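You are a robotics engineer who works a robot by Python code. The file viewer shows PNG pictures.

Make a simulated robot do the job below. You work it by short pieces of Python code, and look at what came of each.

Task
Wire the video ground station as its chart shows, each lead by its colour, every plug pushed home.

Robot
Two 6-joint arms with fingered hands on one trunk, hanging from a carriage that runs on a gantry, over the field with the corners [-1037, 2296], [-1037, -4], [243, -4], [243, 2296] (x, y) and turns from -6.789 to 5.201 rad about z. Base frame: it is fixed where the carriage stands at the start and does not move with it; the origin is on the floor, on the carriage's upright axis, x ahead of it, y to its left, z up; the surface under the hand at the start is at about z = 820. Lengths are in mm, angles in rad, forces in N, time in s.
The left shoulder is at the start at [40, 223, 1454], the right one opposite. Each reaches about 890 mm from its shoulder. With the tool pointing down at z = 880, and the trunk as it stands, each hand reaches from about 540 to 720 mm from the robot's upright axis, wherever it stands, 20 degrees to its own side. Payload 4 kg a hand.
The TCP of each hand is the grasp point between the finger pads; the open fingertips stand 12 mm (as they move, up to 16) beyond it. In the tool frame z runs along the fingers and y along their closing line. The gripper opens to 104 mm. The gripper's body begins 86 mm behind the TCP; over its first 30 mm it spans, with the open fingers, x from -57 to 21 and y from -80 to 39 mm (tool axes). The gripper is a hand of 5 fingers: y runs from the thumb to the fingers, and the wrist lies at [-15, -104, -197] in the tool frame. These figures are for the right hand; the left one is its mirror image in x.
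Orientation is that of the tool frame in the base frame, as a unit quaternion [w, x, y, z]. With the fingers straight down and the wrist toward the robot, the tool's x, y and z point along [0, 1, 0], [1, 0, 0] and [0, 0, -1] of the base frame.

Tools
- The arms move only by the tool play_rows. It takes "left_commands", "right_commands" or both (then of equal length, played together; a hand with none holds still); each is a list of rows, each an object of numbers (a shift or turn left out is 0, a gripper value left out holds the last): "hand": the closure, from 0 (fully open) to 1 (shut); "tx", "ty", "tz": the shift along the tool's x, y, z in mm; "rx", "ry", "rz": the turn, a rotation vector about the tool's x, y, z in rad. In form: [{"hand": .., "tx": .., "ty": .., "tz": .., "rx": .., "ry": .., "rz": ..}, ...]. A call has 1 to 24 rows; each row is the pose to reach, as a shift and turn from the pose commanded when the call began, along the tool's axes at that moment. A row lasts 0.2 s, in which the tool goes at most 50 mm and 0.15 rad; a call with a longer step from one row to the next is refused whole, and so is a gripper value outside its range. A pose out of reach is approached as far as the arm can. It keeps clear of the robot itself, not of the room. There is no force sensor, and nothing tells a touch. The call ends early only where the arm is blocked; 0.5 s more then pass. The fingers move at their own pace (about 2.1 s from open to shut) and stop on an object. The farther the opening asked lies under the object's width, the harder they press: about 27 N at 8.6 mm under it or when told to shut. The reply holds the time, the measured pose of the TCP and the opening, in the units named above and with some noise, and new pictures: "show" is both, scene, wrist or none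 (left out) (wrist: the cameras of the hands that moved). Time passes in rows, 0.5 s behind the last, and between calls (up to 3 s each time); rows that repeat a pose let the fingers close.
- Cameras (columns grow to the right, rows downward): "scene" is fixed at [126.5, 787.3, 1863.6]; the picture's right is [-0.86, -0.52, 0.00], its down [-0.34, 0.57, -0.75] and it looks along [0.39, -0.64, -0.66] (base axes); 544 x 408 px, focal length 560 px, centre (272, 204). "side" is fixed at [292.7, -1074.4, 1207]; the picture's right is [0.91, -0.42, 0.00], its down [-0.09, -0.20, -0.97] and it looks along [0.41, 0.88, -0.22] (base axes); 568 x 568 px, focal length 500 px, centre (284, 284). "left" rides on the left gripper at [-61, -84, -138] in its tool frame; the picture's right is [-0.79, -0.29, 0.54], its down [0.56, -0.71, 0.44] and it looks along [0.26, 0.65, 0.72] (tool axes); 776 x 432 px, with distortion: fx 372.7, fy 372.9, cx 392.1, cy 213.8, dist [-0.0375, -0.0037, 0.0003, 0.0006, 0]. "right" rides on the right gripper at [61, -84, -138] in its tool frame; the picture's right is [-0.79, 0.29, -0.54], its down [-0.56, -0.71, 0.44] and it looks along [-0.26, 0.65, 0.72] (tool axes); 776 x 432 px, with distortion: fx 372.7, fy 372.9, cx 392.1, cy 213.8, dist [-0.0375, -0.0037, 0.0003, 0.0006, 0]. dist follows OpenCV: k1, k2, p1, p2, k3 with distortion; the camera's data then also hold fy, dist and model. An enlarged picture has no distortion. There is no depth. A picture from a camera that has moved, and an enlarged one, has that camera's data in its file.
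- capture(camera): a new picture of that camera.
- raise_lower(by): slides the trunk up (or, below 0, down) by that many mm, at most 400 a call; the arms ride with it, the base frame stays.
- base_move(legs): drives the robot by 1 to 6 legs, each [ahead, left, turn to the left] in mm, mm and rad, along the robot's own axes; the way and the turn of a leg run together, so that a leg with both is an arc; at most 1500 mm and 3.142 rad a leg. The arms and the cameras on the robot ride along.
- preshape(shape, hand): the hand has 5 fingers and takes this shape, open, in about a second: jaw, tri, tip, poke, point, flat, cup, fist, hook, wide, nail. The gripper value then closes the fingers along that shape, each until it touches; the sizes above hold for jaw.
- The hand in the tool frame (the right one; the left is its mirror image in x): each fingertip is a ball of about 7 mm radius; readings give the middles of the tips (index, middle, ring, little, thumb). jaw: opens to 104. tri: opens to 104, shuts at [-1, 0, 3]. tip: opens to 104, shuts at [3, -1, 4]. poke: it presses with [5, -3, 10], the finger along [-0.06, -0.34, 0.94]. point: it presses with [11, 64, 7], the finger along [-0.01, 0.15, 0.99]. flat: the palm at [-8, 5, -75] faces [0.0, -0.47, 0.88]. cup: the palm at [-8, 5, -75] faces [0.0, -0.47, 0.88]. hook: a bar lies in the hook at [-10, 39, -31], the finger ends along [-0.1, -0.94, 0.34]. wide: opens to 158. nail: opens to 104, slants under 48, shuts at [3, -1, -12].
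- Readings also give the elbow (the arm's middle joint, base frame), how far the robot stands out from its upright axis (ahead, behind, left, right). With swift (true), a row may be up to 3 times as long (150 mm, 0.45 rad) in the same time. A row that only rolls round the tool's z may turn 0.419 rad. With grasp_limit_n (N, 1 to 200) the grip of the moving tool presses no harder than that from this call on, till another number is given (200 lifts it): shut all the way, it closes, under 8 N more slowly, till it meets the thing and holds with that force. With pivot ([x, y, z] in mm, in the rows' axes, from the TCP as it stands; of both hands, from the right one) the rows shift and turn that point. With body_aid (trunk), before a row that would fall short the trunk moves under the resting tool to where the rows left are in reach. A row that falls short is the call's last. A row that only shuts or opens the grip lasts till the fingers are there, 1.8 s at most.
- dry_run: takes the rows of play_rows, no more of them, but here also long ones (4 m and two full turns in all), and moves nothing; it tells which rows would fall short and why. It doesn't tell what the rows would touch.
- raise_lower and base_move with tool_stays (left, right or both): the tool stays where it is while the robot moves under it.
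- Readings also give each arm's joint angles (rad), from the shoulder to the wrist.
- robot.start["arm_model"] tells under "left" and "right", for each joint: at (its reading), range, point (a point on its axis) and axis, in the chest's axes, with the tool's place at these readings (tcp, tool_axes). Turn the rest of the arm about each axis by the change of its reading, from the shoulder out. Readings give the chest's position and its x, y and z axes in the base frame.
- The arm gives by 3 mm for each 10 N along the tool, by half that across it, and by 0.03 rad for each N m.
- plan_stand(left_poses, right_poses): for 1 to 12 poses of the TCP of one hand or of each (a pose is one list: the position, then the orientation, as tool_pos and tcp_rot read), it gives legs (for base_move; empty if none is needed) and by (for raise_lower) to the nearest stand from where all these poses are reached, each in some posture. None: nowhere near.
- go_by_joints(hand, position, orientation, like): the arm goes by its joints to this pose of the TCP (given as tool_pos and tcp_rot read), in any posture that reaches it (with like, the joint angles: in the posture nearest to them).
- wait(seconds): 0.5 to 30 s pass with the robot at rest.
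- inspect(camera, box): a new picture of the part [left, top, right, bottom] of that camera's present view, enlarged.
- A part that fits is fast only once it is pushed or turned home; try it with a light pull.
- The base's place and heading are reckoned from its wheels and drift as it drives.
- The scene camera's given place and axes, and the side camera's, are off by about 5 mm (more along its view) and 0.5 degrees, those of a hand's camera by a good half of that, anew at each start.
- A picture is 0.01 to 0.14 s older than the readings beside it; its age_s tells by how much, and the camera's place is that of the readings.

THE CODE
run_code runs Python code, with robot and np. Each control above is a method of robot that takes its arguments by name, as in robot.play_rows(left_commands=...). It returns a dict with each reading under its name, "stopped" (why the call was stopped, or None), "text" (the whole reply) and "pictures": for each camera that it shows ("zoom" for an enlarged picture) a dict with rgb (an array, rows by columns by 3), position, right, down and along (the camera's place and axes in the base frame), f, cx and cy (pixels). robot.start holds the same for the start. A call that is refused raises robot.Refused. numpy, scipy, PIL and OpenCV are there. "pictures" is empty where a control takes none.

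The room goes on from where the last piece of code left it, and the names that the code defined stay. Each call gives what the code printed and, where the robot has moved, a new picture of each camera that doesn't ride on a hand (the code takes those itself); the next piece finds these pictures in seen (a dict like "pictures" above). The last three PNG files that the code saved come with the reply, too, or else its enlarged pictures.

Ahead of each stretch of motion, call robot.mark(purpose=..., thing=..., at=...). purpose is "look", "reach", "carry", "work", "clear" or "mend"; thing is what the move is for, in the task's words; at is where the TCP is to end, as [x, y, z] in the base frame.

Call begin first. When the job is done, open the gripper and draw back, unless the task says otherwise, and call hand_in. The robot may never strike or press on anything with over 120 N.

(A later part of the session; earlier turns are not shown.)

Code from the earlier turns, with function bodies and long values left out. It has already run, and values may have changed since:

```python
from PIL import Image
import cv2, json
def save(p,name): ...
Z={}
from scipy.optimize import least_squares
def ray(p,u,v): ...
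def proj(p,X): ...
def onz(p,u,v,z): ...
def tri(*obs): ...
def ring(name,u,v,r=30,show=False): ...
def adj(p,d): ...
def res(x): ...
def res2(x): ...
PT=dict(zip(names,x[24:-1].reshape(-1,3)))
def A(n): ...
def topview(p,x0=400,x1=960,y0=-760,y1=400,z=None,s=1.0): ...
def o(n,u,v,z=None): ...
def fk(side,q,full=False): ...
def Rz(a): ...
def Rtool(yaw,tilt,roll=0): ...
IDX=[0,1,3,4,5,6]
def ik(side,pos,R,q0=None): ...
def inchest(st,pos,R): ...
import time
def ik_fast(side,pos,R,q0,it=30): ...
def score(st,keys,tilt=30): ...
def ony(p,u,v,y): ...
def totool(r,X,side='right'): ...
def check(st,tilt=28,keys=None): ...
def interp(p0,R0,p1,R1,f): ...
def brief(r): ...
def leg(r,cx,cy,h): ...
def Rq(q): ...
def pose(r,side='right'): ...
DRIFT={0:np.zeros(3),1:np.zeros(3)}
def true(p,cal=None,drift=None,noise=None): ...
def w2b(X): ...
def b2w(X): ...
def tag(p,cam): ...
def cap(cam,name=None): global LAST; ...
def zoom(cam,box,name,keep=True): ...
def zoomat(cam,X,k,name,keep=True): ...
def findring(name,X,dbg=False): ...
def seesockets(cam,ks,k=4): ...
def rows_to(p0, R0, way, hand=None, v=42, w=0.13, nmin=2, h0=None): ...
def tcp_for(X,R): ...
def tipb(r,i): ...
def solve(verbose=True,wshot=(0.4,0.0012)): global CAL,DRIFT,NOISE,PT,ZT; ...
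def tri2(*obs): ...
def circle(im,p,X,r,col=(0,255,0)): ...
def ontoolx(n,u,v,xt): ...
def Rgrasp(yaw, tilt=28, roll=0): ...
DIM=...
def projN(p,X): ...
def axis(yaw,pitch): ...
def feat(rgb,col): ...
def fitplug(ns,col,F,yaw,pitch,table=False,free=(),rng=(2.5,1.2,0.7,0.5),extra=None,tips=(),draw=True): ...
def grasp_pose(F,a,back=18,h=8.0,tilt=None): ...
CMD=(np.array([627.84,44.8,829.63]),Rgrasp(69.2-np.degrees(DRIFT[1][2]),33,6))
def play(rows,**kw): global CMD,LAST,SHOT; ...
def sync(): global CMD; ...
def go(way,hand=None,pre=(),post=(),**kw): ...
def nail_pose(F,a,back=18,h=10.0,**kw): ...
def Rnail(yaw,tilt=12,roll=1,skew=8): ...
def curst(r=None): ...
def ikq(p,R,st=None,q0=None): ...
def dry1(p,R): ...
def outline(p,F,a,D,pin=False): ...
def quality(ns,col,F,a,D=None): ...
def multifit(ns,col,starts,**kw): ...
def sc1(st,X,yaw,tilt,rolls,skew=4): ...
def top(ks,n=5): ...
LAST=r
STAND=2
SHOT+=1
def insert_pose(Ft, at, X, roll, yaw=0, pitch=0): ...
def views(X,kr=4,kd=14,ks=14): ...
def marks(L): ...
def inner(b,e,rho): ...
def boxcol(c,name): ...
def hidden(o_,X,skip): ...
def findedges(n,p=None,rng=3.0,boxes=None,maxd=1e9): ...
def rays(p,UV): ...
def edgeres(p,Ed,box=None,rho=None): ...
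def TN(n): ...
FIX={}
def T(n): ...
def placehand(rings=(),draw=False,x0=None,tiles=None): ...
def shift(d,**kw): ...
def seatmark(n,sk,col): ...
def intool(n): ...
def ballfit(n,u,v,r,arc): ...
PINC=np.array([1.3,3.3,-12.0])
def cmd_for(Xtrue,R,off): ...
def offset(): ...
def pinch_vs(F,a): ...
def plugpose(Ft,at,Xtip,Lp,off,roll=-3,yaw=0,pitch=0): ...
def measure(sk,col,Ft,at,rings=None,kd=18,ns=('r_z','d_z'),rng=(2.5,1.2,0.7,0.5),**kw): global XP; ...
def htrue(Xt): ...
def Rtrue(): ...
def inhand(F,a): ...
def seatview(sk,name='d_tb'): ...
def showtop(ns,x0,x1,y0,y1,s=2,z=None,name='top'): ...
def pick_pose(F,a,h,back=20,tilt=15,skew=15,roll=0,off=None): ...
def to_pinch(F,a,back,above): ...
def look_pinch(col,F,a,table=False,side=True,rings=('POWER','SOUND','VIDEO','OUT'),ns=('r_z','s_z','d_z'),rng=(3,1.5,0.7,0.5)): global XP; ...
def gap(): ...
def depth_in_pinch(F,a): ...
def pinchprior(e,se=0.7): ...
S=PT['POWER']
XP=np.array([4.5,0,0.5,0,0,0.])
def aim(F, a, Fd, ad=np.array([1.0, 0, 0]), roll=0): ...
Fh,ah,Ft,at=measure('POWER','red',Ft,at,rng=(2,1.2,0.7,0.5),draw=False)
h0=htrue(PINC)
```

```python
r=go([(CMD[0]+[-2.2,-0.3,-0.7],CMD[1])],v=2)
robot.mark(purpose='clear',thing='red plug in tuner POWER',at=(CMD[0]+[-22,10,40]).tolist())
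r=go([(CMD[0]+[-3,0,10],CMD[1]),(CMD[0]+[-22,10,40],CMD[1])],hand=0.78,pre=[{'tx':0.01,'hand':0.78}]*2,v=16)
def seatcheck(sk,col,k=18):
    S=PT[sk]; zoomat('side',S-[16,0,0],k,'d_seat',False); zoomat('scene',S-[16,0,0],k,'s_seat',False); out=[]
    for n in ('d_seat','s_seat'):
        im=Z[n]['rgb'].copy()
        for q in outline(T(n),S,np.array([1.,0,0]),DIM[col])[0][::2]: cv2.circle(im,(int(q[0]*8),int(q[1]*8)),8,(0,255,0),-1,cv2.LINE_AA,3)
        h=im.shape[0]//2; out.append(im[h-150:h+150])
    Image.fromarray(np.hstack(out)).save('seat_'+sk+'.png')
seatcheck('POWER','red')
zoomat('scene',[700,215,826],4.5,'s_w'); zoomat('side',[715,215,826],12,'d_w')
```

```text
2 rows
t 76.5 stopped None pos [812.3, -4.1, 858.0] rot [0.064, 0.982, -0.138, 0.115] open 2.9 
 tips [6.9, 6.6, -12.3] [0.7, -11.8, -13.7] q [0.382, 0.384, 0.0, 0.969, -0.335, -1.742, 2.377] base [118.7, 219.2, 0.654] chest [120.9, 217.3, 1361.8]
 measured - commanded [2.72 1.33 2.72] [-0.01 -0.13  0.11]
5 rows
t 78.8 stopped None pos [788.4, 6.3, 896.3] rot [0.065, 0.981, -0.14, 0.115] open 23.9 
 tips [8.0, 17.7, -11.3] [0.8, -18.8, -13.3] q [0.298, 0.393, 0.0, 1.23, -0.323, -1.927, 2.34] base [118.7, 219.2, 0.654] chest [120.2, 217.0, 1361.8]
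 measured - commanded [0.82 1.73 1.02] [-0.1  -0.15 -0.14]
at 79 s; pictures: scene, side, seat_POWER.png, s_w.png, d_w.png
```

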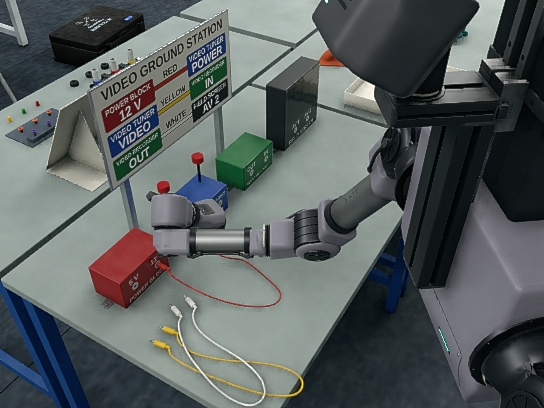

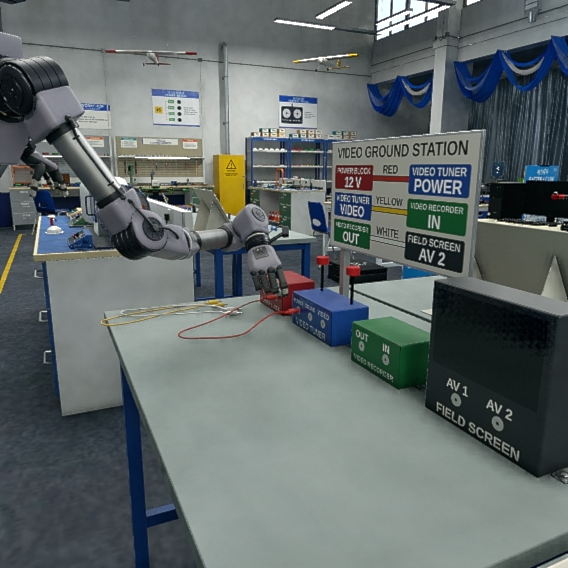

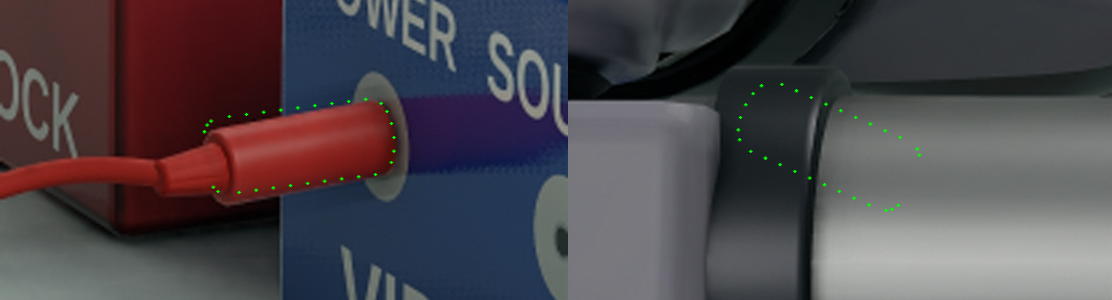

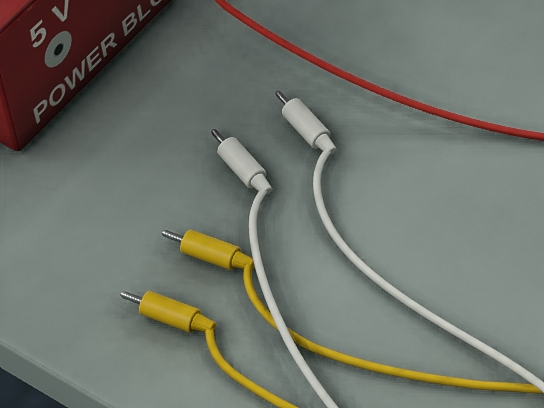

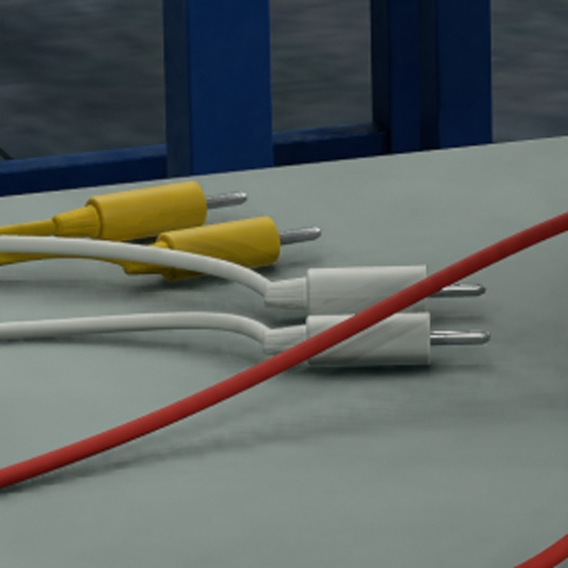

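```python
PL={}
for k,col,F,y in [('W1','white',[742.5,197,825.9],-18.5),('W2','white',[729.8,159.3,825.9],-19),('Y1','yellow',[716.5,293.7,825.9],9),('Y2','yellow',[722.5,254.7,825.9],8.5)]:
    PL[k]=fitplug(['s_w','l_w' if col=='white' else 'l_y'],col,np.array(F,float),y,0,table=True,free=('rb',),rng=(2,1.2,0.7,0.5),draw=False)
def sc2(st,X,yaw,tilt,rolls,skew=15): return sc1(st,X,yaw,tilt,rolls,skew)[0]
J2={k:(PL[k][0]-20*PL[k][1]+[0,0,1],np.degrees(np.arctan2(PL[k][1][1],PL[k][1][0])),18,[3],13) for k in PL}
J2.update({k+'u':(v[0]+[0,0,35],*v[1:]) for k,v in list(J2.items())})
J2.update({k:(PT[k]-[17,0,0],0,14,[-3],16) for k in ['VIDEO','OUT','IN']})
print('here',{k:round(float(sc2(curst(),*v)),2) for k,v in J2.items()})
t0=time.time(); G2=[]
for cx in [90,130,170,210]:
  for cy in [160,220,280,340]:
    for h in [0.45,0.55,0.654,0.78]:
        st=(cx,cy,h,1362); G2.append((st,{k:sc2(st,*v) for k,v in J2.items()}))
GR=G2; top(['W1','W1u','W2','W2u','OUT'],5); top(['W1','W1u','W2','W2u'],3); top(['Y1','Y1u','Y2','Y2u','VIDEO','IN'],5)
```

```text
white face [743.62 196.85 825.69] yaw -18.4 pitch 0.2 {'rb': np.float64(6.02)} tip [756.91 192.42 825.74] used [54, 58] inl 101 sd [0.07 0.04 0.08] [0.12 0.16]
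white face [730.95 159.25 825.77] yaw -18.7 pitch 0.2 {'rb': np.float64(6.03)} tip [744.21 154.75 825.81] used [52, 58] inl 101 sd [0.07 0.04 0.09] [0.11 0.16]
yellow face [717.39 293.2  825.58] yaw 9.1 pitch 0.2 {'rb': np.float64(5.95)} tip [731.21 295.41 825.62] used [57, 58] inl 112 sd [0.07 0.04 0.08] [0.14 0.16]
yellow face [723.61 254.33 825.63] yaw 8.9 pitch 0.2 {'rb': np.float64(5.96)} tip [737.44 256.5  825.66] used [57, 58] inl 108 sd [0.07 0.04 0.08] [0.15 0.16]
here {'W1': 0.14, 'W2': 0.14, 'Y1': 0.21, 'Y2': 0.23, 'W1u': 0.08, 'W2u': 0.04, 'Y1u': 0.2, 'Y2u': 0.21, 'VIDEO': 0.42, 'OUT': 0.27, 'IN': -0.07}
['W1', 'W1u', 'W2', 'W2u', 'OUT']
   (130, 220, 0.45, 1362) {'W1': 0.14, 'W2': 0.22, 'Y1': 0.06, 'Y2': 0.11, 'W1u': 0.21, 'W2u': 0.16, 'Y2u': 0.09, 'VIDEO': 0.31, 'OUT': 0.13}
   (170, 220, 0.45, 1362) {'W1': 0.17, 'W2': 0.17, 'Y2': 0.06, 'W1u': 0.15, 'W2u': 0.12, 'VIDEO': 0.39, 'OUT': 0.35, 'IN': 0.16}
   (170, 280, 0.45, 1362) {'W1': 0.18, 'W2': 0.2, 'W1u': 0.13, 'W2u': 0.1, 'VIDEO': 0.45, 'OUT': 0.23}
   (130, 220, 0.55, 1362) {'W1': 0.16, 'W2': 0.2, 'Y1': 0.13, 'Y2': 0.17, 'W1u': 0.13, 'W2u': 0.09, 'Y1u': 0.12, 'Y2u': 0.16, 'VIDEO': 0.4, 'OUT': 0.23}
   (170, 160, 0.55, 1362) {'W1': 0.07, 'W2': 0.15, 'Y2': 0.06, 'W1u': 0.12, 'W2u': 0.08, 'VIDEO': 0.29, 'OUT': 0.49, 'IN': 0.39}
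['W1', 'W1u', 'W2', 'W2u']
   (90, 340, 0.45, 1362) {'W1': 0.28, 'W2': 0.31, 'Y1': 0.22, 'Y2': 0.33, 'W1u': 0.23, 'W2u': 0.2, 'Y1u': 0.2, 'Y2u': 0.32}
   (90, 280, 0.45, 1362) {'W1': 0.17, 'W2': 0.29, 'Y1': 0.18, 'Y2': 0.24, 'W1u': 0.25, 'W2u': 0.21, 'Y1u': 0.17, 'Y2u': 0.23}
   (130, 220, 0.45, 1362) {'W1': 0.14, 'W2': 0.22, 'Y1': 0.06, 'Y2': 0.11, 'W1u': 0.21, 'W2u': 0.16, 'Y2u': 0.09, 'VIDEO': 0.31, 'OUT': 0.13}
['Y1', 'Y1u', 'Y2', 'Y2u', 'VIDEO', 'IN']
   (130, 160, 0.78, 1362) {'W2': 0.07, 'Y1': 0.25, 'Y2': 0.28, 'Y1u': 0.22, 'Y2u': 0.2, 'VIDEO': 0.32, 'OUT': 0.44, 'IN': 0.34}
   (170, 220, 0.78, 1362) {'Y1': 0.16, 'Y2': 0.25, 'Y1u': 0.14, 'Y2u': 0.16, 'VIDEO': 0.26, 'OUT': 0.29, 'IN': 0.35}
   (130, 160, 0.654, 1362) {'W1': 0.06, 'W2': 0.12, 'Y1': 0.15, 'Y2': 0.2, 'W1u': 0.11, 'W2u': 0.06, 'Y1u': 0.14, 'Y2u': 0.19, 'VIDEO': 0.33, 'OUT': 0.41, 'IN': 0.26}
   (170, 160, 0.78, 1362) {'Y1': 0.1, 'Y2': 0.13, 'Y1u': 0.09, 'Y2u': 0.1, 'VIDEO': 0.27, 'OUT': 0.22, 'IN': 0.33}
   (170, 160, 0.654, 1362) {'W1': 0.07, 'W2': 0.11, 'Y1': 0.09, 'Y2': 0.09, 'Y1u': 0.07, 'Y2u': 0.08, 'VIDEO': 0.25, 'OUT': 0.5, 'IN': 0.45}
at 79 s; pictures: none, as the robot has not moved
```

```python
for c in ('white','yellow'): DIM[c].update(rb=5.95,Lp=13.2,rp=1.7)
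OFF=np.array([4.5,1.0,1.5])
Fr,ar=PL['W1']; ar=axis(np.arctan2(ar[1],ar[0]),0)
KW=dict(tilt=21,skew=13,roll=2)
ph,Rh=pick_pose(Fr,ar,30,**KW); print(ikq(ph,Rh),ikq(*pick_pose(Fr,ar,8,**KW)))
m=interp(*CMD,ph,Rh,0.75)
robot.mark(purpose='reach',thing='white lead, plug for recorder OUT',at=pick_pose(Fr,ar,8,**KW)[0].tolist())
r=go([(m[0]+[0,0,22],m[1]),(ph,Rh)],hand=0.825,v=34,w=0.125)
placehand(x0=np.array([4,0,0,0,0,0.]),rings=['5V','12V','POWER','SOUND','VIDEO']); XP=FIX[('r',SHOT)].copy()
zoomat('right',Fr-12*ar,2.5,'r_z'); zoomat('scene',Fr-12*ar,12,'s_z',False); zoomat('side',Fr-12*ar,14,'d_z')
F_,a_=fitplug(['r_z'],'white',Fr,-18.4,0,table=True,rng=(4,2,1,0.5)); print('hand view - fixed views',F_-Fr); pinch_vs(F_,a_)
```

```text
(array([ 0.43, -0.01,  0.  ,  1.04, -0.49, -1.86,  2.85]), np.float64(0.0002008856749288715), np.float64(0.14358820805991201), array([ 210.44, -219.25, -300.42])) (array([ 0.44, -0.01,  0.  ,  0.95, -0.48, -1.8 ,  2.89]), np.float64(0.0003527524299102317), np.float64(0.11128025024840493), array([ 213.92, -219.22, -298.42]))
8 rows
t 80.8 stopped None pos [724.4, 202.9, 836.2] rot [-0.008, 0.945, -0.271, 0.185] open 17.7 
 tips [6.6, 15.6, -12.7] [-0.1, -16.8, -13.5] q [0.424, -0.01, 0.0, 1.044, -0.494, -1.868, 2.861] base [118.7, 219.2, 0.654] chest [120.1, 217.0, 1361.8]
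 measured - commanded [-0.79  0.57 -0.91] [-0.09 -0.23 -0.22]
hand view off by [3.17 1.3  0.  ] [-0.02  0.03  0.1 ] at TCP [3.16 1.2  0.04] +- [1.35 2.9  3.01] rings []
   {'redx0y0': (11, 0.02)}
white face [741.51 199.89 825.85] yaw -17.6 pitch -0.0 {} tip [754.1  195.9  825.85] used [47] inl 42 sd [0.05 0.06 0.1 ] [0.19 0.17]
hand view - fixed views [-2.11  3.04  0.16]
pinch: behind face 19.1, above axis 20.7, left of axis -2.2
at 81 s; pictures: scene, side, d_z.png, r_z.png
```

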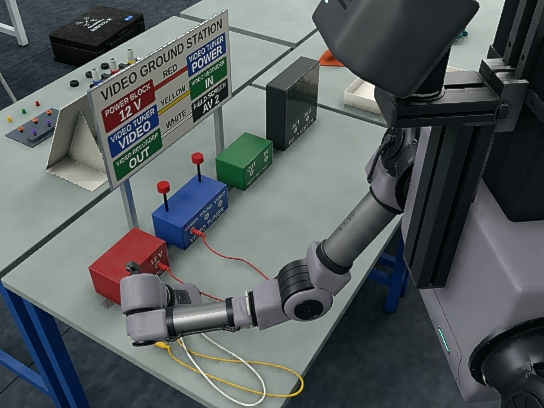

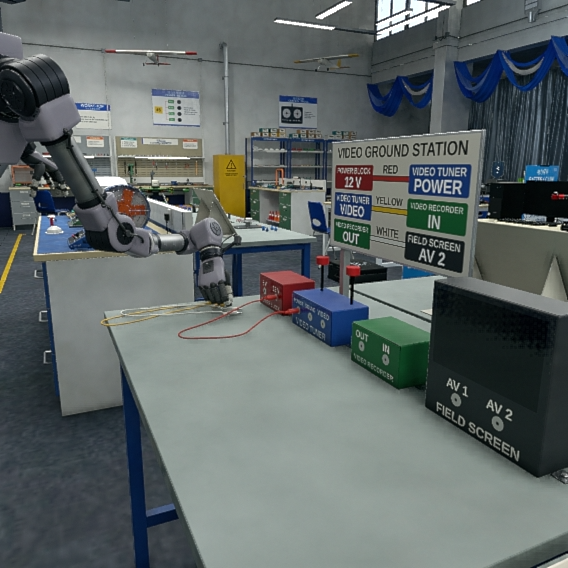

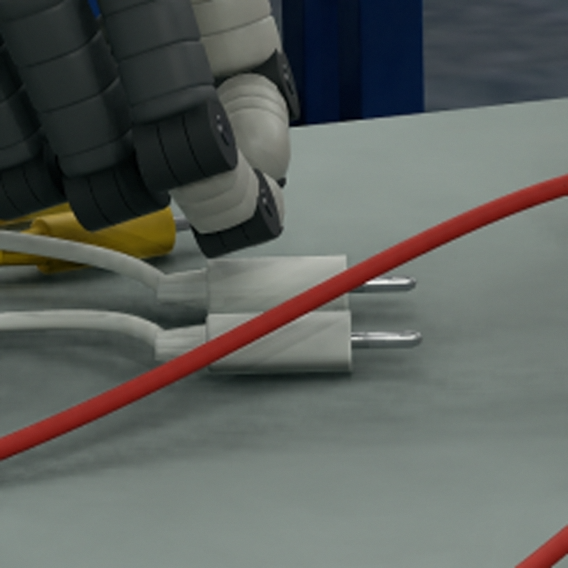

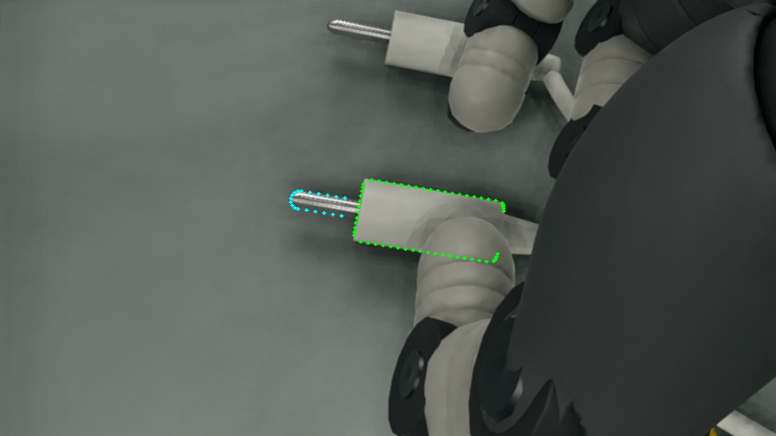

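```python
Fr,ar=F_,a_
d=to_pinch(Fr,ar,21,0.0)+0.5*np.cross([0,0,1],ar); print(d); dd=Rz(-DRIFT[STAND][2])@d
r=go([(CMD[0]+[dd[0],dd[1],-7],CMD[1]),(CMD[0]+dd,CMD[1])],v=7,post=[0.825,1.0],grasp_limit_n=6)
placehand(x0=XP); zoomat('right',Fr-14*ar,3.5,'r_z'); zoomat('side',Fr-16*ar,16,'d_z')
F_,a_=fitplug(['r_z'],'white',Fr,-18,0,table=True,rng=(3,2,1,0.5)); Ft,at=inhand(F_,a_)
```

```text
[ -1.03   3.15 -20.7 ]
6 rows
t 83.1 stopped None pos [724.7, 206.4, 817.4] rot [-0.008, 0.945, -0.271, 0.185] open 8.8 
 tips [7.2, 9.3, -12.8] [0.7, -12.2, -14.7] q [0.438, -0.016, 0.0, 0.958, -0.487, -1.805, 2.897] base [118.7, 219.2, 0.654] chest [120.2, 216.9, 1361.8]
 measured - commanded [0.54 0.92 0.99] [-0.09 -0.23 -0.22]
hand view off by [3.55 1.46 0.  ] [ 0.   -0.01  0.11] at TCP [ 3.68  1.4  -0.01] +- [1.35 2.91 3.01] rings []
   {'redx0y0': (7, 0.03)}
white face [742.96 201.84 825.88] yaw -16.6 pitch -0.0 {} tip [755.61 198.06 825.87] used [41] inl 30 sd [0.04 0.05 0.1 ] [0.17 0.17]
 in hand: face [19.16 -2.7  -3.12] tilt 21.4 skew -15.0; pinch: behind face 20.7, above axis 1.4, left of axis -1.2
at 83 s; pictures: scene, side, d_z.png, r_z.png
```

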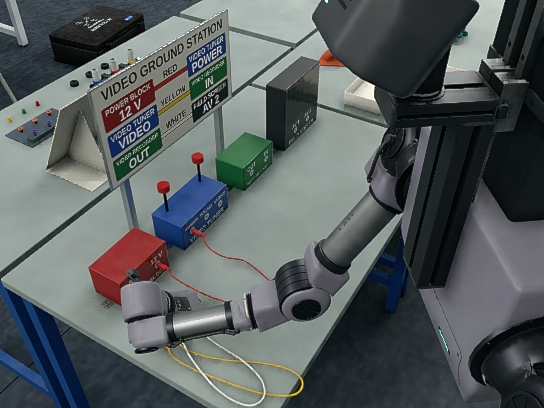

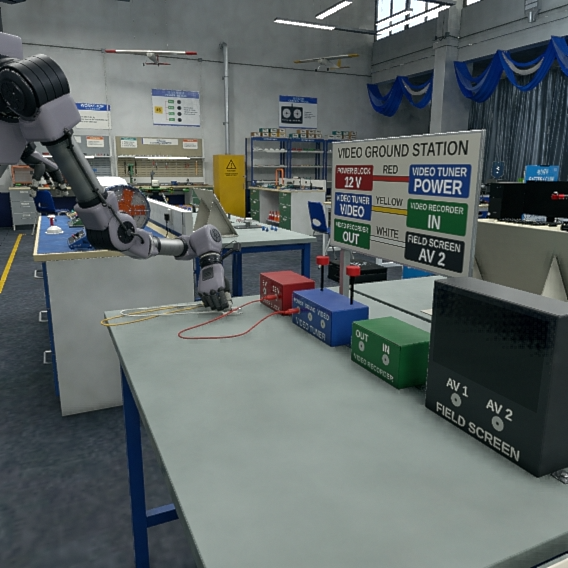

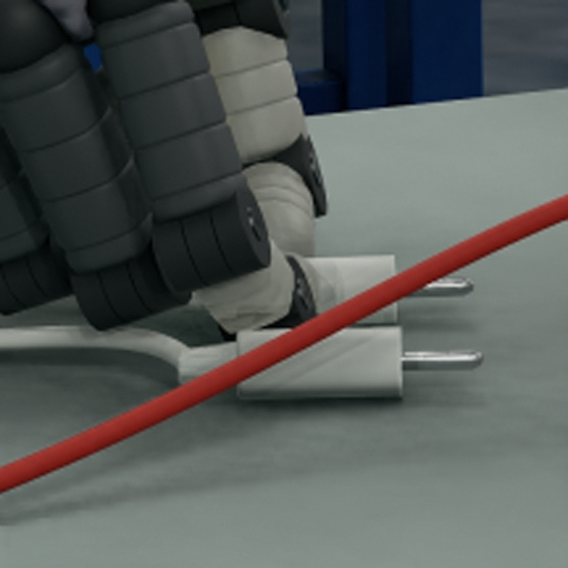

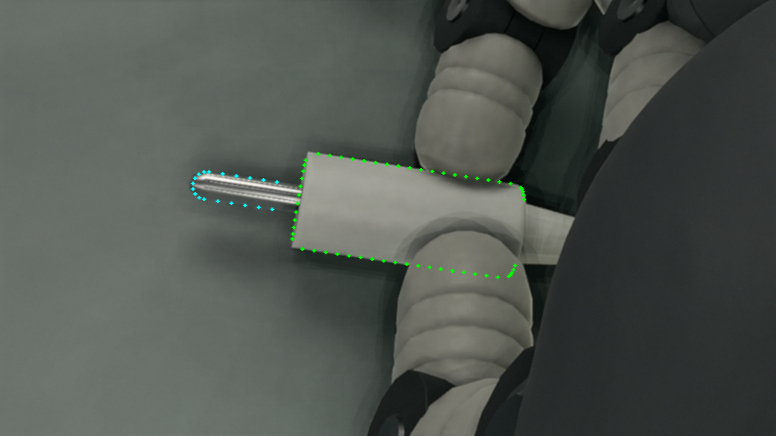

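```python
robot.mark(purpose='carry',thing='white lead, plug for recorder OUT',at=[793,-287,856])
r=go([(CMD[0]+[0,0,11],CMD[1])],v=5.5)
r=play([{'hand':1.0}],grasp_limit_n=18)
placehand(x0=XP); zoomat('right',htrue(Ft-14*at),3.5,'r_z'); zoomat('side',htrue(Ft-10*at),16,'d_z')
```

```text
2 rows
t 83.9 stopped None pos [723.7, 205.9, 827.2] rot [-0.008, 0.945, -0.27, 0.185] open 6.0 
 tips [7.0, 9.2, -12.1] [0.2, -12.2, -12.4] q [0.429, -0.017, 0.0, 1.007, -0.492, -1.841, 2.876] base [118.7, 219.2, 0.654] chest [120.2, 217.0, 1361.8]
 measured - commanded [-0.46  0.42 -0.21] [-0.11 -0.23 -0.11]
t 84.5 stopped None pos [723.8, 205.9, 827.2] rot [-0.008, 0.945, -0.271, 0.185] open 5.9 
 tips [6.5, 7.3, -11.8] [0.2, -12.2, -12.4] q [0.431, -0.017, 0.0, 1.007, -0.492, -1.841, 2.876] base [118.7, 219.2, 0.654] chest [120.2, 217.0, 1361.8]
 measured - commanded [-0.36  0.42 -0.21] [-0.09 -0.23 -0.22]
hand view off by [ 3.7   1.51 -0.  ] [ 0.   -0.01  0.11] at TCP [ 3.81  1.43 -0.  ] +- [1.34 2.91 3.01] rings []
   {'redx0y0': (10, 0.01)}
at 84 s; pictures: scene, side, r_z.png, d_z.png
```

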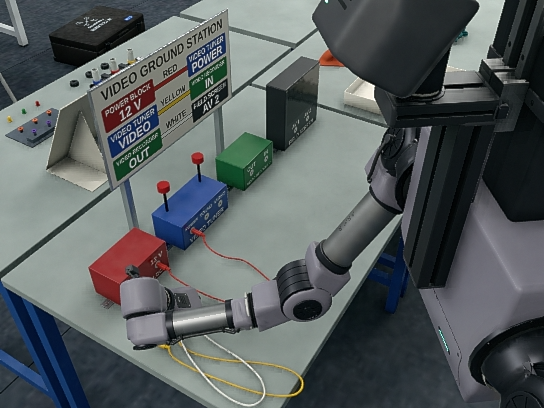

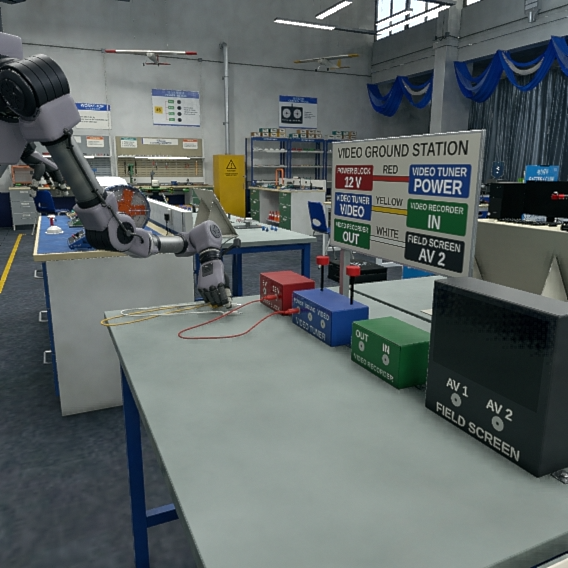

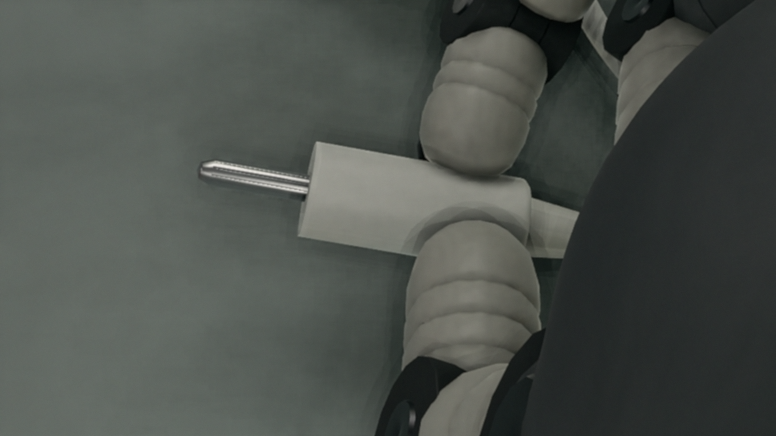

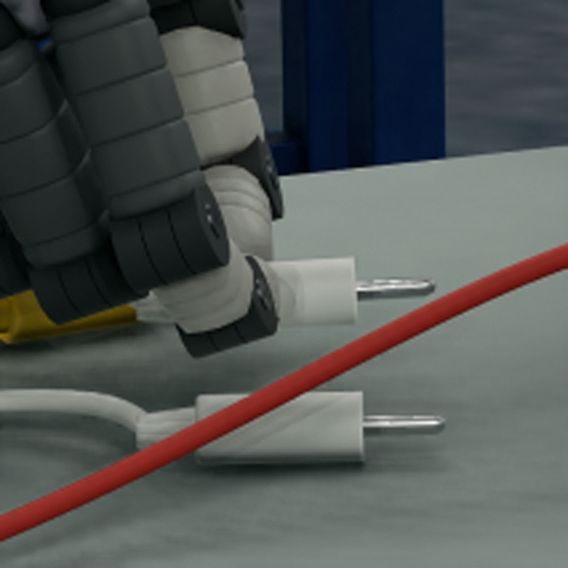

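```python
t_,s_=np.radians(20),np.radians(-16); at=np.array([np.cos(t_)*np.cos(s_),np.cos(t_)*np.sin(s_),np.sin(t_)]); Ft=np.array([18.9,-2.6,-1.4])
S=PT['OUT']; off=np.array([5.0,1.0,1.2]); Lp=DIM['white']['Lp']
way=[plugpose(Ft,at,[752,185,880],Lp,off,8,-13),plugpose(Ft,at,[765,90,935],Lp,off,14,-4),plugpose(Ft,at,[785,-140,925],Lp,off,6,0),plugpose(Ft,at,S-[22,-18,-10],Lp,off,-2),plugpose(Ft,at,S-[10,0,0],Lp,off)]
q=LAST['right_joint angles']
for p_,R_ in way: q,e,m,el=ikq(p_,R_,q0=q); print(p_,q[IDX],round(e,3),round(m,2))
robot.mark(purpose='carry',thing='white lead, plug for recorder OUT',at=way[-1][0].tolist())
r=go(way,v=34,w=0.12)
XP=np.array([4.5,0.5,0.5,0,0,0.]); Fh,ah,Ft,at=measure('OUT','white',Ft,at,rng=(3,2,1.2,0.7,0.5))
```

```text
[718.19 191.47 871.15] [ 0.36  0.01  1.26 -0.49 -1.97  2.73] 0.0 0.04
[730.12  92.59 926.5 ] [ 0.15  0.3   1.72 -0.17 -2.01  2.55] 0.072 0.0
[ 749.9  -140.56  916.04] [-0.43  1.06  1.76  0.5  -1.62  2.86] 0.0 0.14
[ 777.95 -269.19  864.59] [-0.3   0.93  1.25  0.28 -1.35  2.59] 0.001 0.41
[ 789.96 -287.33  854.57] [-0.2   0.89  1.08  0.21 -1.28  2.51] 0.0 0.49
NOT PLAYED right hand would fall short: row 3, 4, 5, 6, 7, 8 (row 3: joint 5 at its end (1 is at the shoulder); short by 6.0 mm and 0.017 rad; another posture of the arm reaches the last pose; with body_aid the robot looks for a place from which the rows are in reach)
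right fingertips at the last pose, as now bent (base frame): [[790.0, -295.0, 869.0], [762.0, -274.0, 903.0], [745.0, -267.0, 905.0], [729.0, -260.0, 903.0], [788.0, -274.0, 867.0]]
hand view off by [3.7  1.51 0.  ] [ 0.   -0.01  0.11] at TCP [ 3.81  1.43 -0.01] +- [1.34 2.91 3.01] rings []
   {'redx0y0': (10, 0.01)}
white face [742.8  202.07 835.4 ] yaw -17.4 pitch 0.4 {} tip [755.39 198.11 835.49] used [36, 22] inl 30 sd [0.04 0.04 0.06] [0.18 0.22]
TIP - SOCKET [-79.59 483.65 -28.37] FACE - SOCKET [-92.19 487.6  -28.45]
 in hand: face [18.75 -2.32 -1.23] tilt 20.9 skew -14.2; pinch: behind face 20.9, above axis 3.5, left of axis -1.3
at 84 s; pictures: scene, side, r_z.png, d_z.png
```

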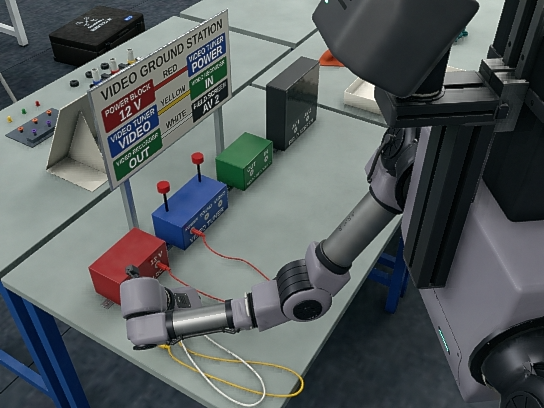

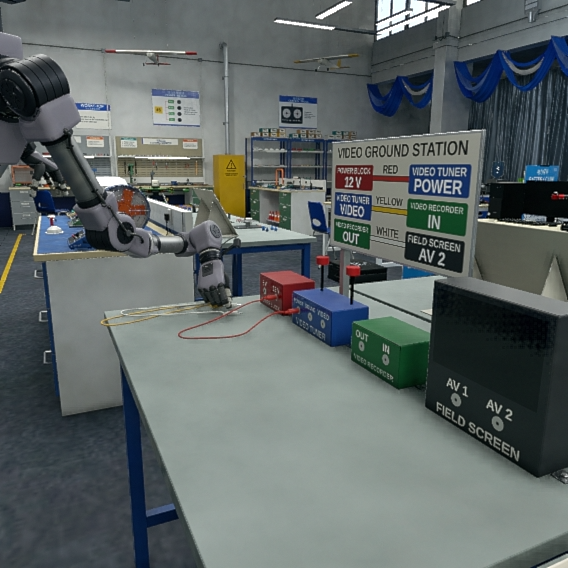

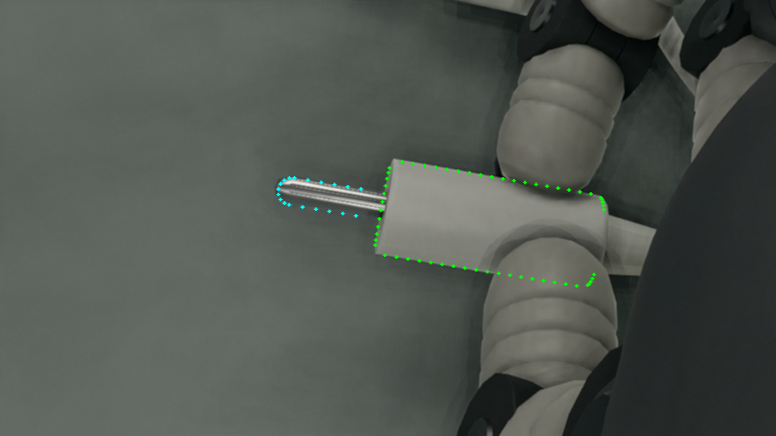

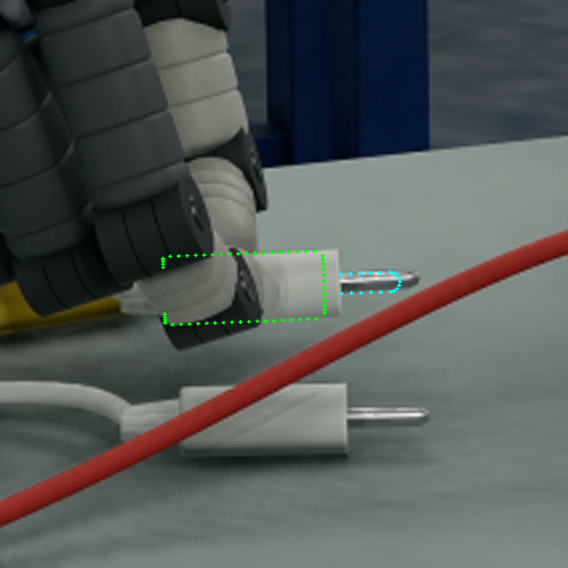

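```python
way=[plugpose(Ft,at,[756,190,880],Lp,off,6,-6,6),plugpose(Ft,at,[772,95,922],Lp,off,8,10,10),plugpose(Ft,at,[788,-135,915],Lp,off,4,10,7),plugpose(Ft,at,S-[22,-18,-10],Lp,off,-2,2,1),plugpose(Ft,at,S-[10,0,0],Lp,off)]
q=LAST['right_joint angles']
for p_,R_ in way: q,e,m,el=ikq(p_,R_,q0=q); print(p_,q[IDX],round(e,3),round(m,2))
r=go(way,v=34,w=0.12)
if r is not None:
    XP=np.array([4.5,0.5,0.5,0,0,0.]); Fh,ah,Ft,at=measure('OUT','white',Ft,at,rng=(3,2,1.2,0.7,0.5))
```

```text
[722.32 192.16 867.87] [ 0.29 -0.04  1.3  -0.66 -1.81  2.66] 0.0 0.19
[738.74  89.41 907.95] [-0.    0.24  1.74 -0.42 -1.72  2.4 ] 0.0 0.29
[ 754.34 -141.23  902.28] [-0.59  1.05  1.78  0.27 -1.39  2.89] 0.0 0.11
[ 778.26 -270.56  864.06] [-0.38  0.96  1.28  0.27 -1.27  2.62] 0.0 0.38
[ 790.15 -287.64  854.56] [-0.23  0.9   1.11  0.2  -1.25  2.52] 0.0 0.48
19 rows
t 88.8 stopped None pos [790.8, -289.1, 854.7] rot [0.047, 0.975, -0.109, 0.189] open 4.4 
 tips [6.5, 7.3, -11.8] [0.0, -10.6, -13.6] q [-0.239, 0.902, 0.0, 1.11, 0.213, -1.25, 2.529] base [118.7, 219.2, 0.654] chest [120.2, 217.0, 1361.8]
 measured - commanded [ 0.65 -1.46  0.14] [ 0.01 -0.08 -0.1 ]
hand view off by [ 5.77 -0.02 -0.21] [-0.02 -0.15 -0.04] at TCP [ 6.11 -0.05 -0.24] +- [0.38 0.25 0.57] rings []
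   {'greenx1z1': (15, -0.01), 'greenx1y1': (5, 0.01), 'greeny0z1': (12, 0.03), 'blackx1y1': (4, 0.07)}
white face [ 812.24 -287.66  865.1 ] yaw -3.1 pitch 8.0 {} tip [ 825.29 -288.37  866.93] used [38, 19] inl 28 sd [0.04 0.05 0.06] [0.23 0.23]
TIP - SOCKET [-9.7  -2.83  3.08] FACE - SOCKET [-22.75  -2.12   1.24]
 in hand: face [18.83 -0.9  -3.43] tilt 13.6 skew -9.9; pinch: behind face 19.5, above axis 4.2, left of axis -0.6
at 89 s; pictures: scene, side, r_z.png, d_z.png
```

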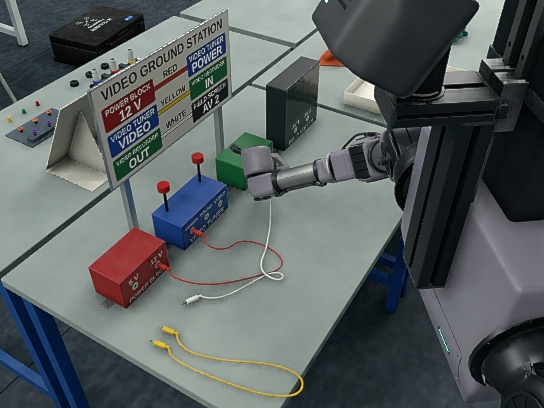

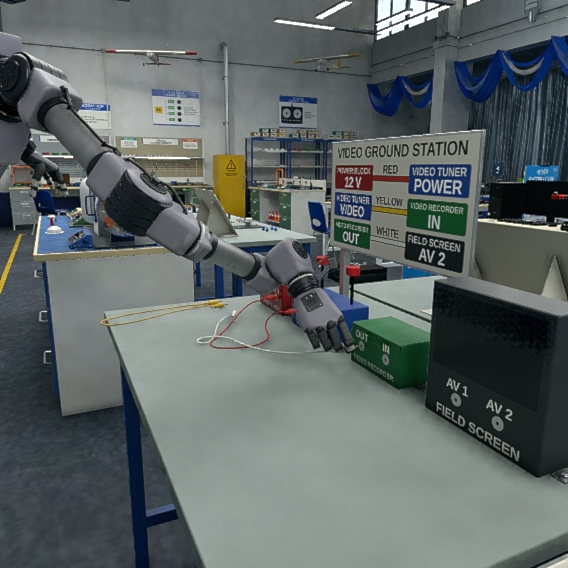

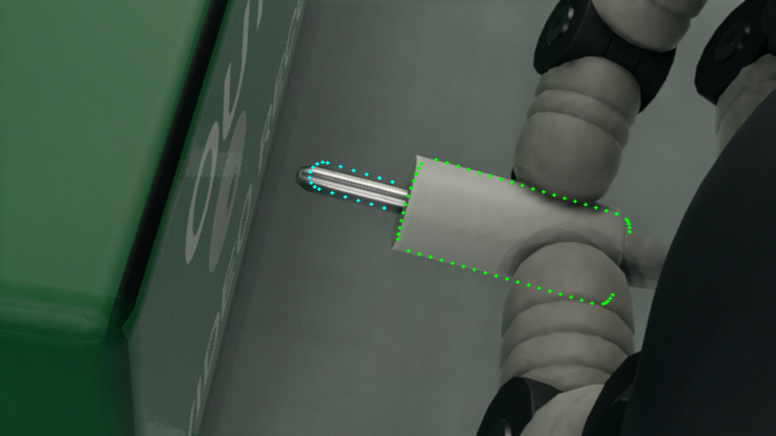

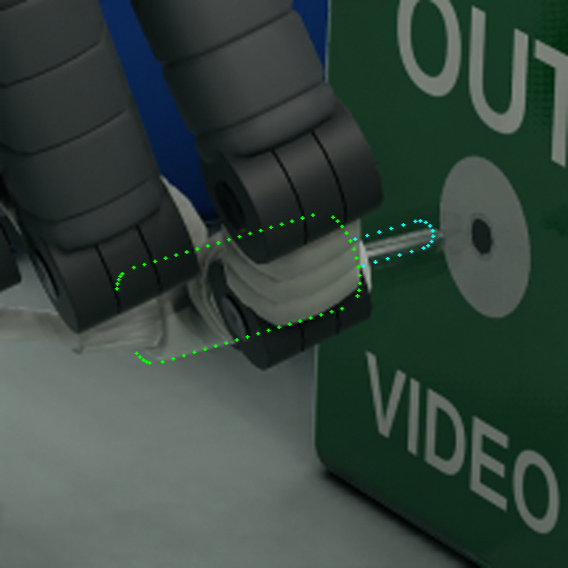

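```python
def bright(n,g=0.7):
    Image.fromarray(np.clip((Z[n]['rgb']/255.)**g*255*1.1,0,255).astype('u1')).save(n+'.png')
zoomat('right',S-[14,0,0],5.5,'r_p',False); zoomat('side',S-[28,0,0],14,'d_p',False); bright('r_p'); bright('d_p')
print('ring at',proj(T('r_p'),S),proj(T('d_p'),S))
zoomat('scene',[650,40,826],3,'s_w')
```

```text
ring at [290.66 199.37] [449.77 255.97]
at 89 s; pictures: r_p.png, d_p.png, s_w.png
```

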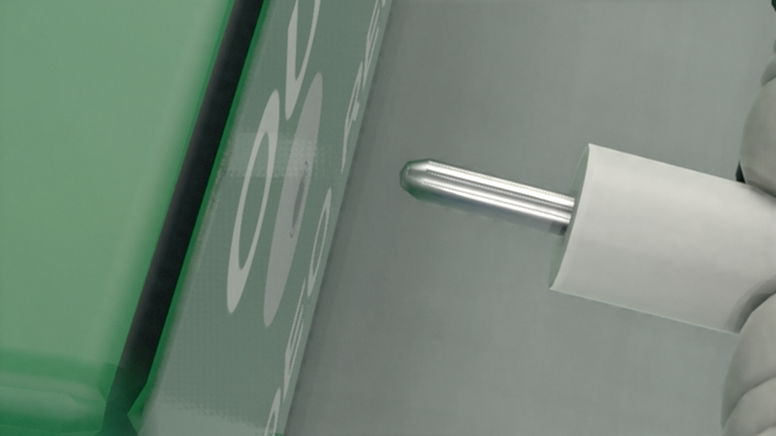

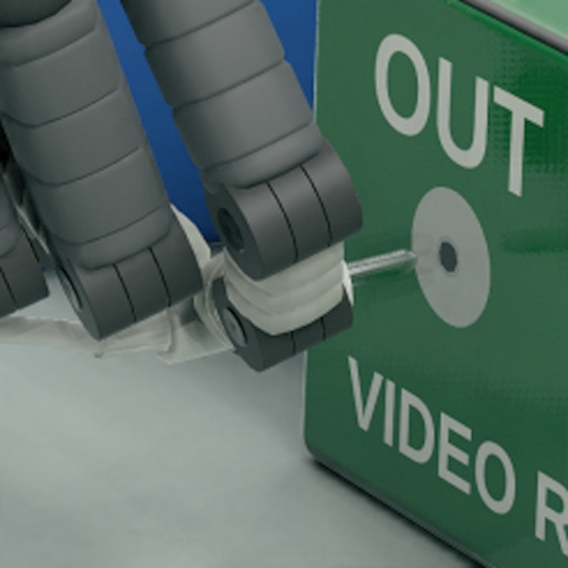

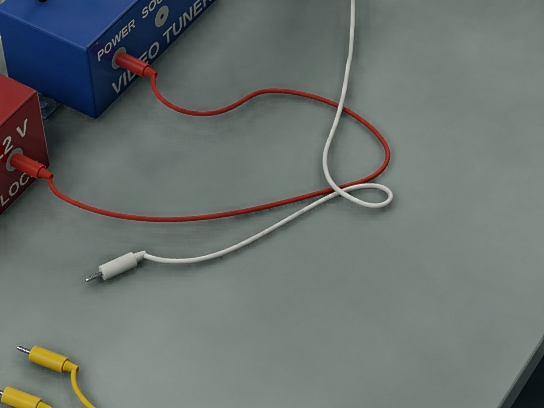

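```python
for c in ('white','yellow'): DIM[c].update(Lp=14.0,rp=1.6)
def pinfit(pts,lines,col):
    # pts: (picture,u,v,s along the plug); lines: (picture,u,v) somewhere on the plug's axis
    def f(x):
        F,a=x[:3],axis(x[3],x[4]); out=[]
        for n,u,v,s in pts:
            o_,d=ray(T(n),u,v); w=F+a*s-o_; e=w-d*(w@d); al=a-d*(a@d); al/=np.linalg.norm(al); out+=[(e@al)/0.7,(e@np.cross(d,al))/0.15]
        for n,u,v in lines:
            o_,d=ray(T(n),u,v); m=np.cross(d,a); out.append((F-o_)@m/np.linalg.norm(m)/0.25)
        return np.array(out)
    s=least_squares(f,np.r_[htrue(Ft),0,0]); F,a=s.x[:3],axis(*s.x[3:])
    print('face',F,'yaw %.1f pitch %.1f'%tuple(np.degrees(s.x[3:])),'residuals',s.fun.round(1),'TIP - SOCKET',F+a*DIM[col]['Lp']-S)
    return F,a
Fh,ah=pinfit([('r_p',421,179,12.4),('r_p',570,217,0),('d_p',404,260,12.4)],[('d_p',348,271),('d_p',100,339),('r_z',655,262)],'white')
Ft,at=inhand(Fh,ah)
```

```text
face [ 812.96 -287.78  864.53] yaw -1.6 pitch 5.4 residuals [ 0.1 -0.4  0.1  0.6 -0.2 -0.7  1.5 -0.3 -0.3] TIP - SOCKET [-8.09 -2.64  2.  ]
 in hand: face [19.29 -0.98 -2.63] tilt 16.0 skew -11.8; pinch: behind face 20.4, above axis 4.0, left of axis -0.0
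at 89 s; pictures: none, as the robot has not moved
```

```python
Lp=14.0
robot.mark(purpose='work',thing='white plug into recorder OUT',at=aim(Fh,ah,S)[0].tolist())
r=go([aim(Fh,ah,S-[Lp+3,0,0])],v=3,w=0.05)
def pinviews(sk,kr=5.5,kd=16):
    global XP
    placehand(x0=XP,rings=[sk]); XP=FIX[('r',SHOT)].copy(); S=PT[sk]; F0=htrue(Ft); a0=Rtrue()@at
    zoomat('right',F0-[2,0,0],kr,'r_p',False); zoomat('side',S-[20,0,0],kd,'d_p',False)
    for n in ('r_p','d_p'):
        bright(n); print(n,'ring',proj(T(n),S).round(1),'expected ball',proj(T(n),F0+a0*12.4).round(1),'face',proj(T(n),F0).round(1),'boot end',proj(T(n),F0-38*a0).round(1))
    print('expected tip - socket',F0+a0*14-S,'axis',a0)
pinviews('OUT')
```

```text
2 rows
t 89.7 stopped None pos [793.9, -286.6, 855.1] rot [0.049, 0.985, -0.091, 0.141] open 4.5 
 tips [6.5, 7.3, -11.8] [0.0, -10.6, -13.6] q [-0.157, 0.892, 0.0, 1.049, 0.223, -1.288, 2.374] base [118.7, 219.1, 0.654] chest [120.1, 216.9, 1361.8]
 measured - commanded [-0.37 -0.72 -0.42] [0.05 0.2  0.11]
hand view off by [4.49 1.14 1.1 ] [-0.07 -0.1  -0.03] at TCP [4.7  0.99 1.14] +- [0.42 0.26 0.66] rings []
   {'greenx1z1': (17, -0.01), 'greenx1y1': (5, 0.02), 'greeny0z1': (10, 0.03), 'blackx1y1': (3, 0.17)}
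r_p ring [201.9 163.5] expected ball [268.8 185.5] face [420.1 222.2] boot end [860.3 328.9]
d_p ring [417.5 259.9] expected ball [381.2 274.4] face [297.6 288.7] boot end [ 36.3 333.3]
expected tip - socket [-3.89 -0.16 -1.05] axis [ 1.  0. -0.]
at 90 s; pictures: scene, side, r_p.png, d_p.png
```

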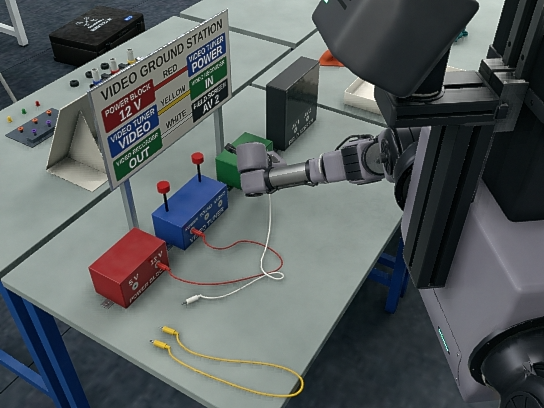

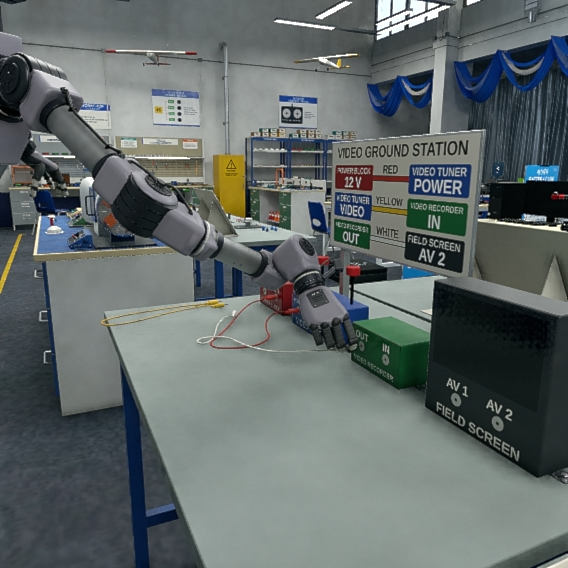

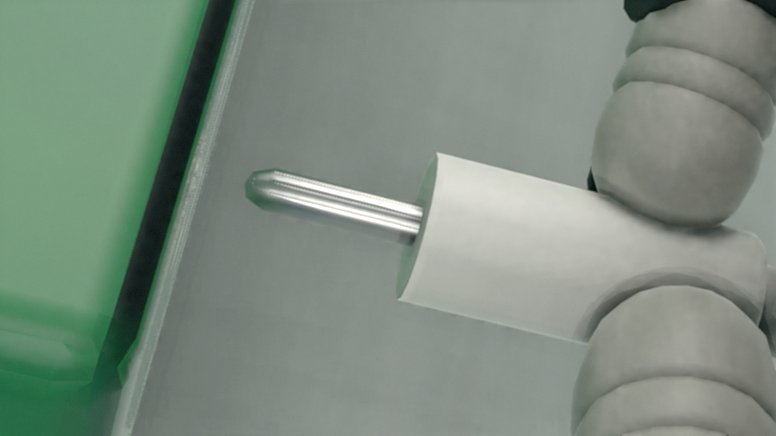

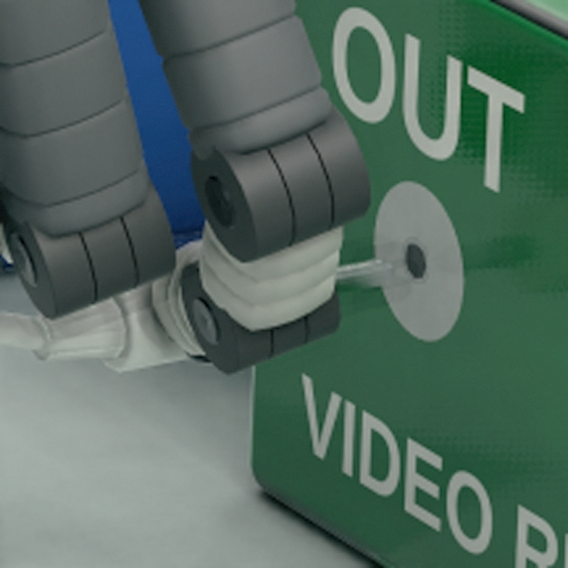

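```python
Fh,ah=pinfit([('r_p',267,190,12.4),('r_p',417,227,0),('d_p',384,271,12.4)],[('d_p',340,278),('d_p',42,338)],'white')
Ft,at=inhand(Fh,ah); e=Fh+14*ah-S
if np.linalg.norm(e[1:])<1.6:
    c0=CMD[0].copy(); h0=htrue(PINC); c=np.array([0,-e[1]-0.2,-e[2]])
    r=go([(c0+c+[2,0,0],CMD[1]),(c0+c+[-e[0]+7,0,0.4],CMD[1])],v=2.6,hand=1.0,grasp_limit_n=20)
    pinviews('OUT'); print('hand moved',htrue(PINC)-h0)
```

```text
face [ 817.39 -285.23  862.79] yaw 0.4 pitch 1.1 residuals [ 0.3  0.1  0.2 -0.  -0.6 -0.3  0.6 -0.1] TIP - SOCKET [-3.6   0.42 -0.81]
 in hand: face [19.47 -1.51 -2.56] tilt 14.8 skew -12.0; pinch: behind face 20.6, above axis 4.4, left of axis -0.3
5 rows
t 91.1 stopped None pos [803.5, -286.6, 857.3] rot [0.049, 0.984, -0.091, 0.142] open 4.5 
 tips [6.5, 7.3, -11.8] [0.0, -10.6, -13.6] q [-0.093, 0.876, 0.0, 0.986, 0.197, -1.272, 2.335] base [118.6, 219.2, 0.654] chest [121.0, 217.7, 1359.9]
 measured - commanded [-1.37 -0.1   0.58] [0.04 0.07 0.1 ]
hand view off by [4.82 0.28 0.17] [ 0.   -0.07 -0.1 ] at TCP [4.84 0.34 0.12] +- [0.06 0.16 0.25] rings []
   {'greenx0z1': (22, -0.05), 'blackx0y1': (7, -0.11), 'greenx1z1': (20, -0.05), 'greeny0z1': (10, 0.09), 'blackx1y1': (3, -0.1), 'greenx0y1': (11, -0.0), 'greenx1y1': (7, 0.06)}
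r_p ring [312.7 203.2] expected ball [275.1 186.4] face [426.3 223.8] boot end [863.8 332.1]
d_p ring [417.5 259.9] expected ball [441.  254.2] face [358.3 270.3] boot end [ 99.4 320.5]
expected tip - socket [ 4.81 -0.42  0.44] axis [1.   0.01 0.02]
hand moved [ 8.42 -0.79  1.3 ]
at 91 s; pictures: scene, side, r_p.png, d_p.png
```

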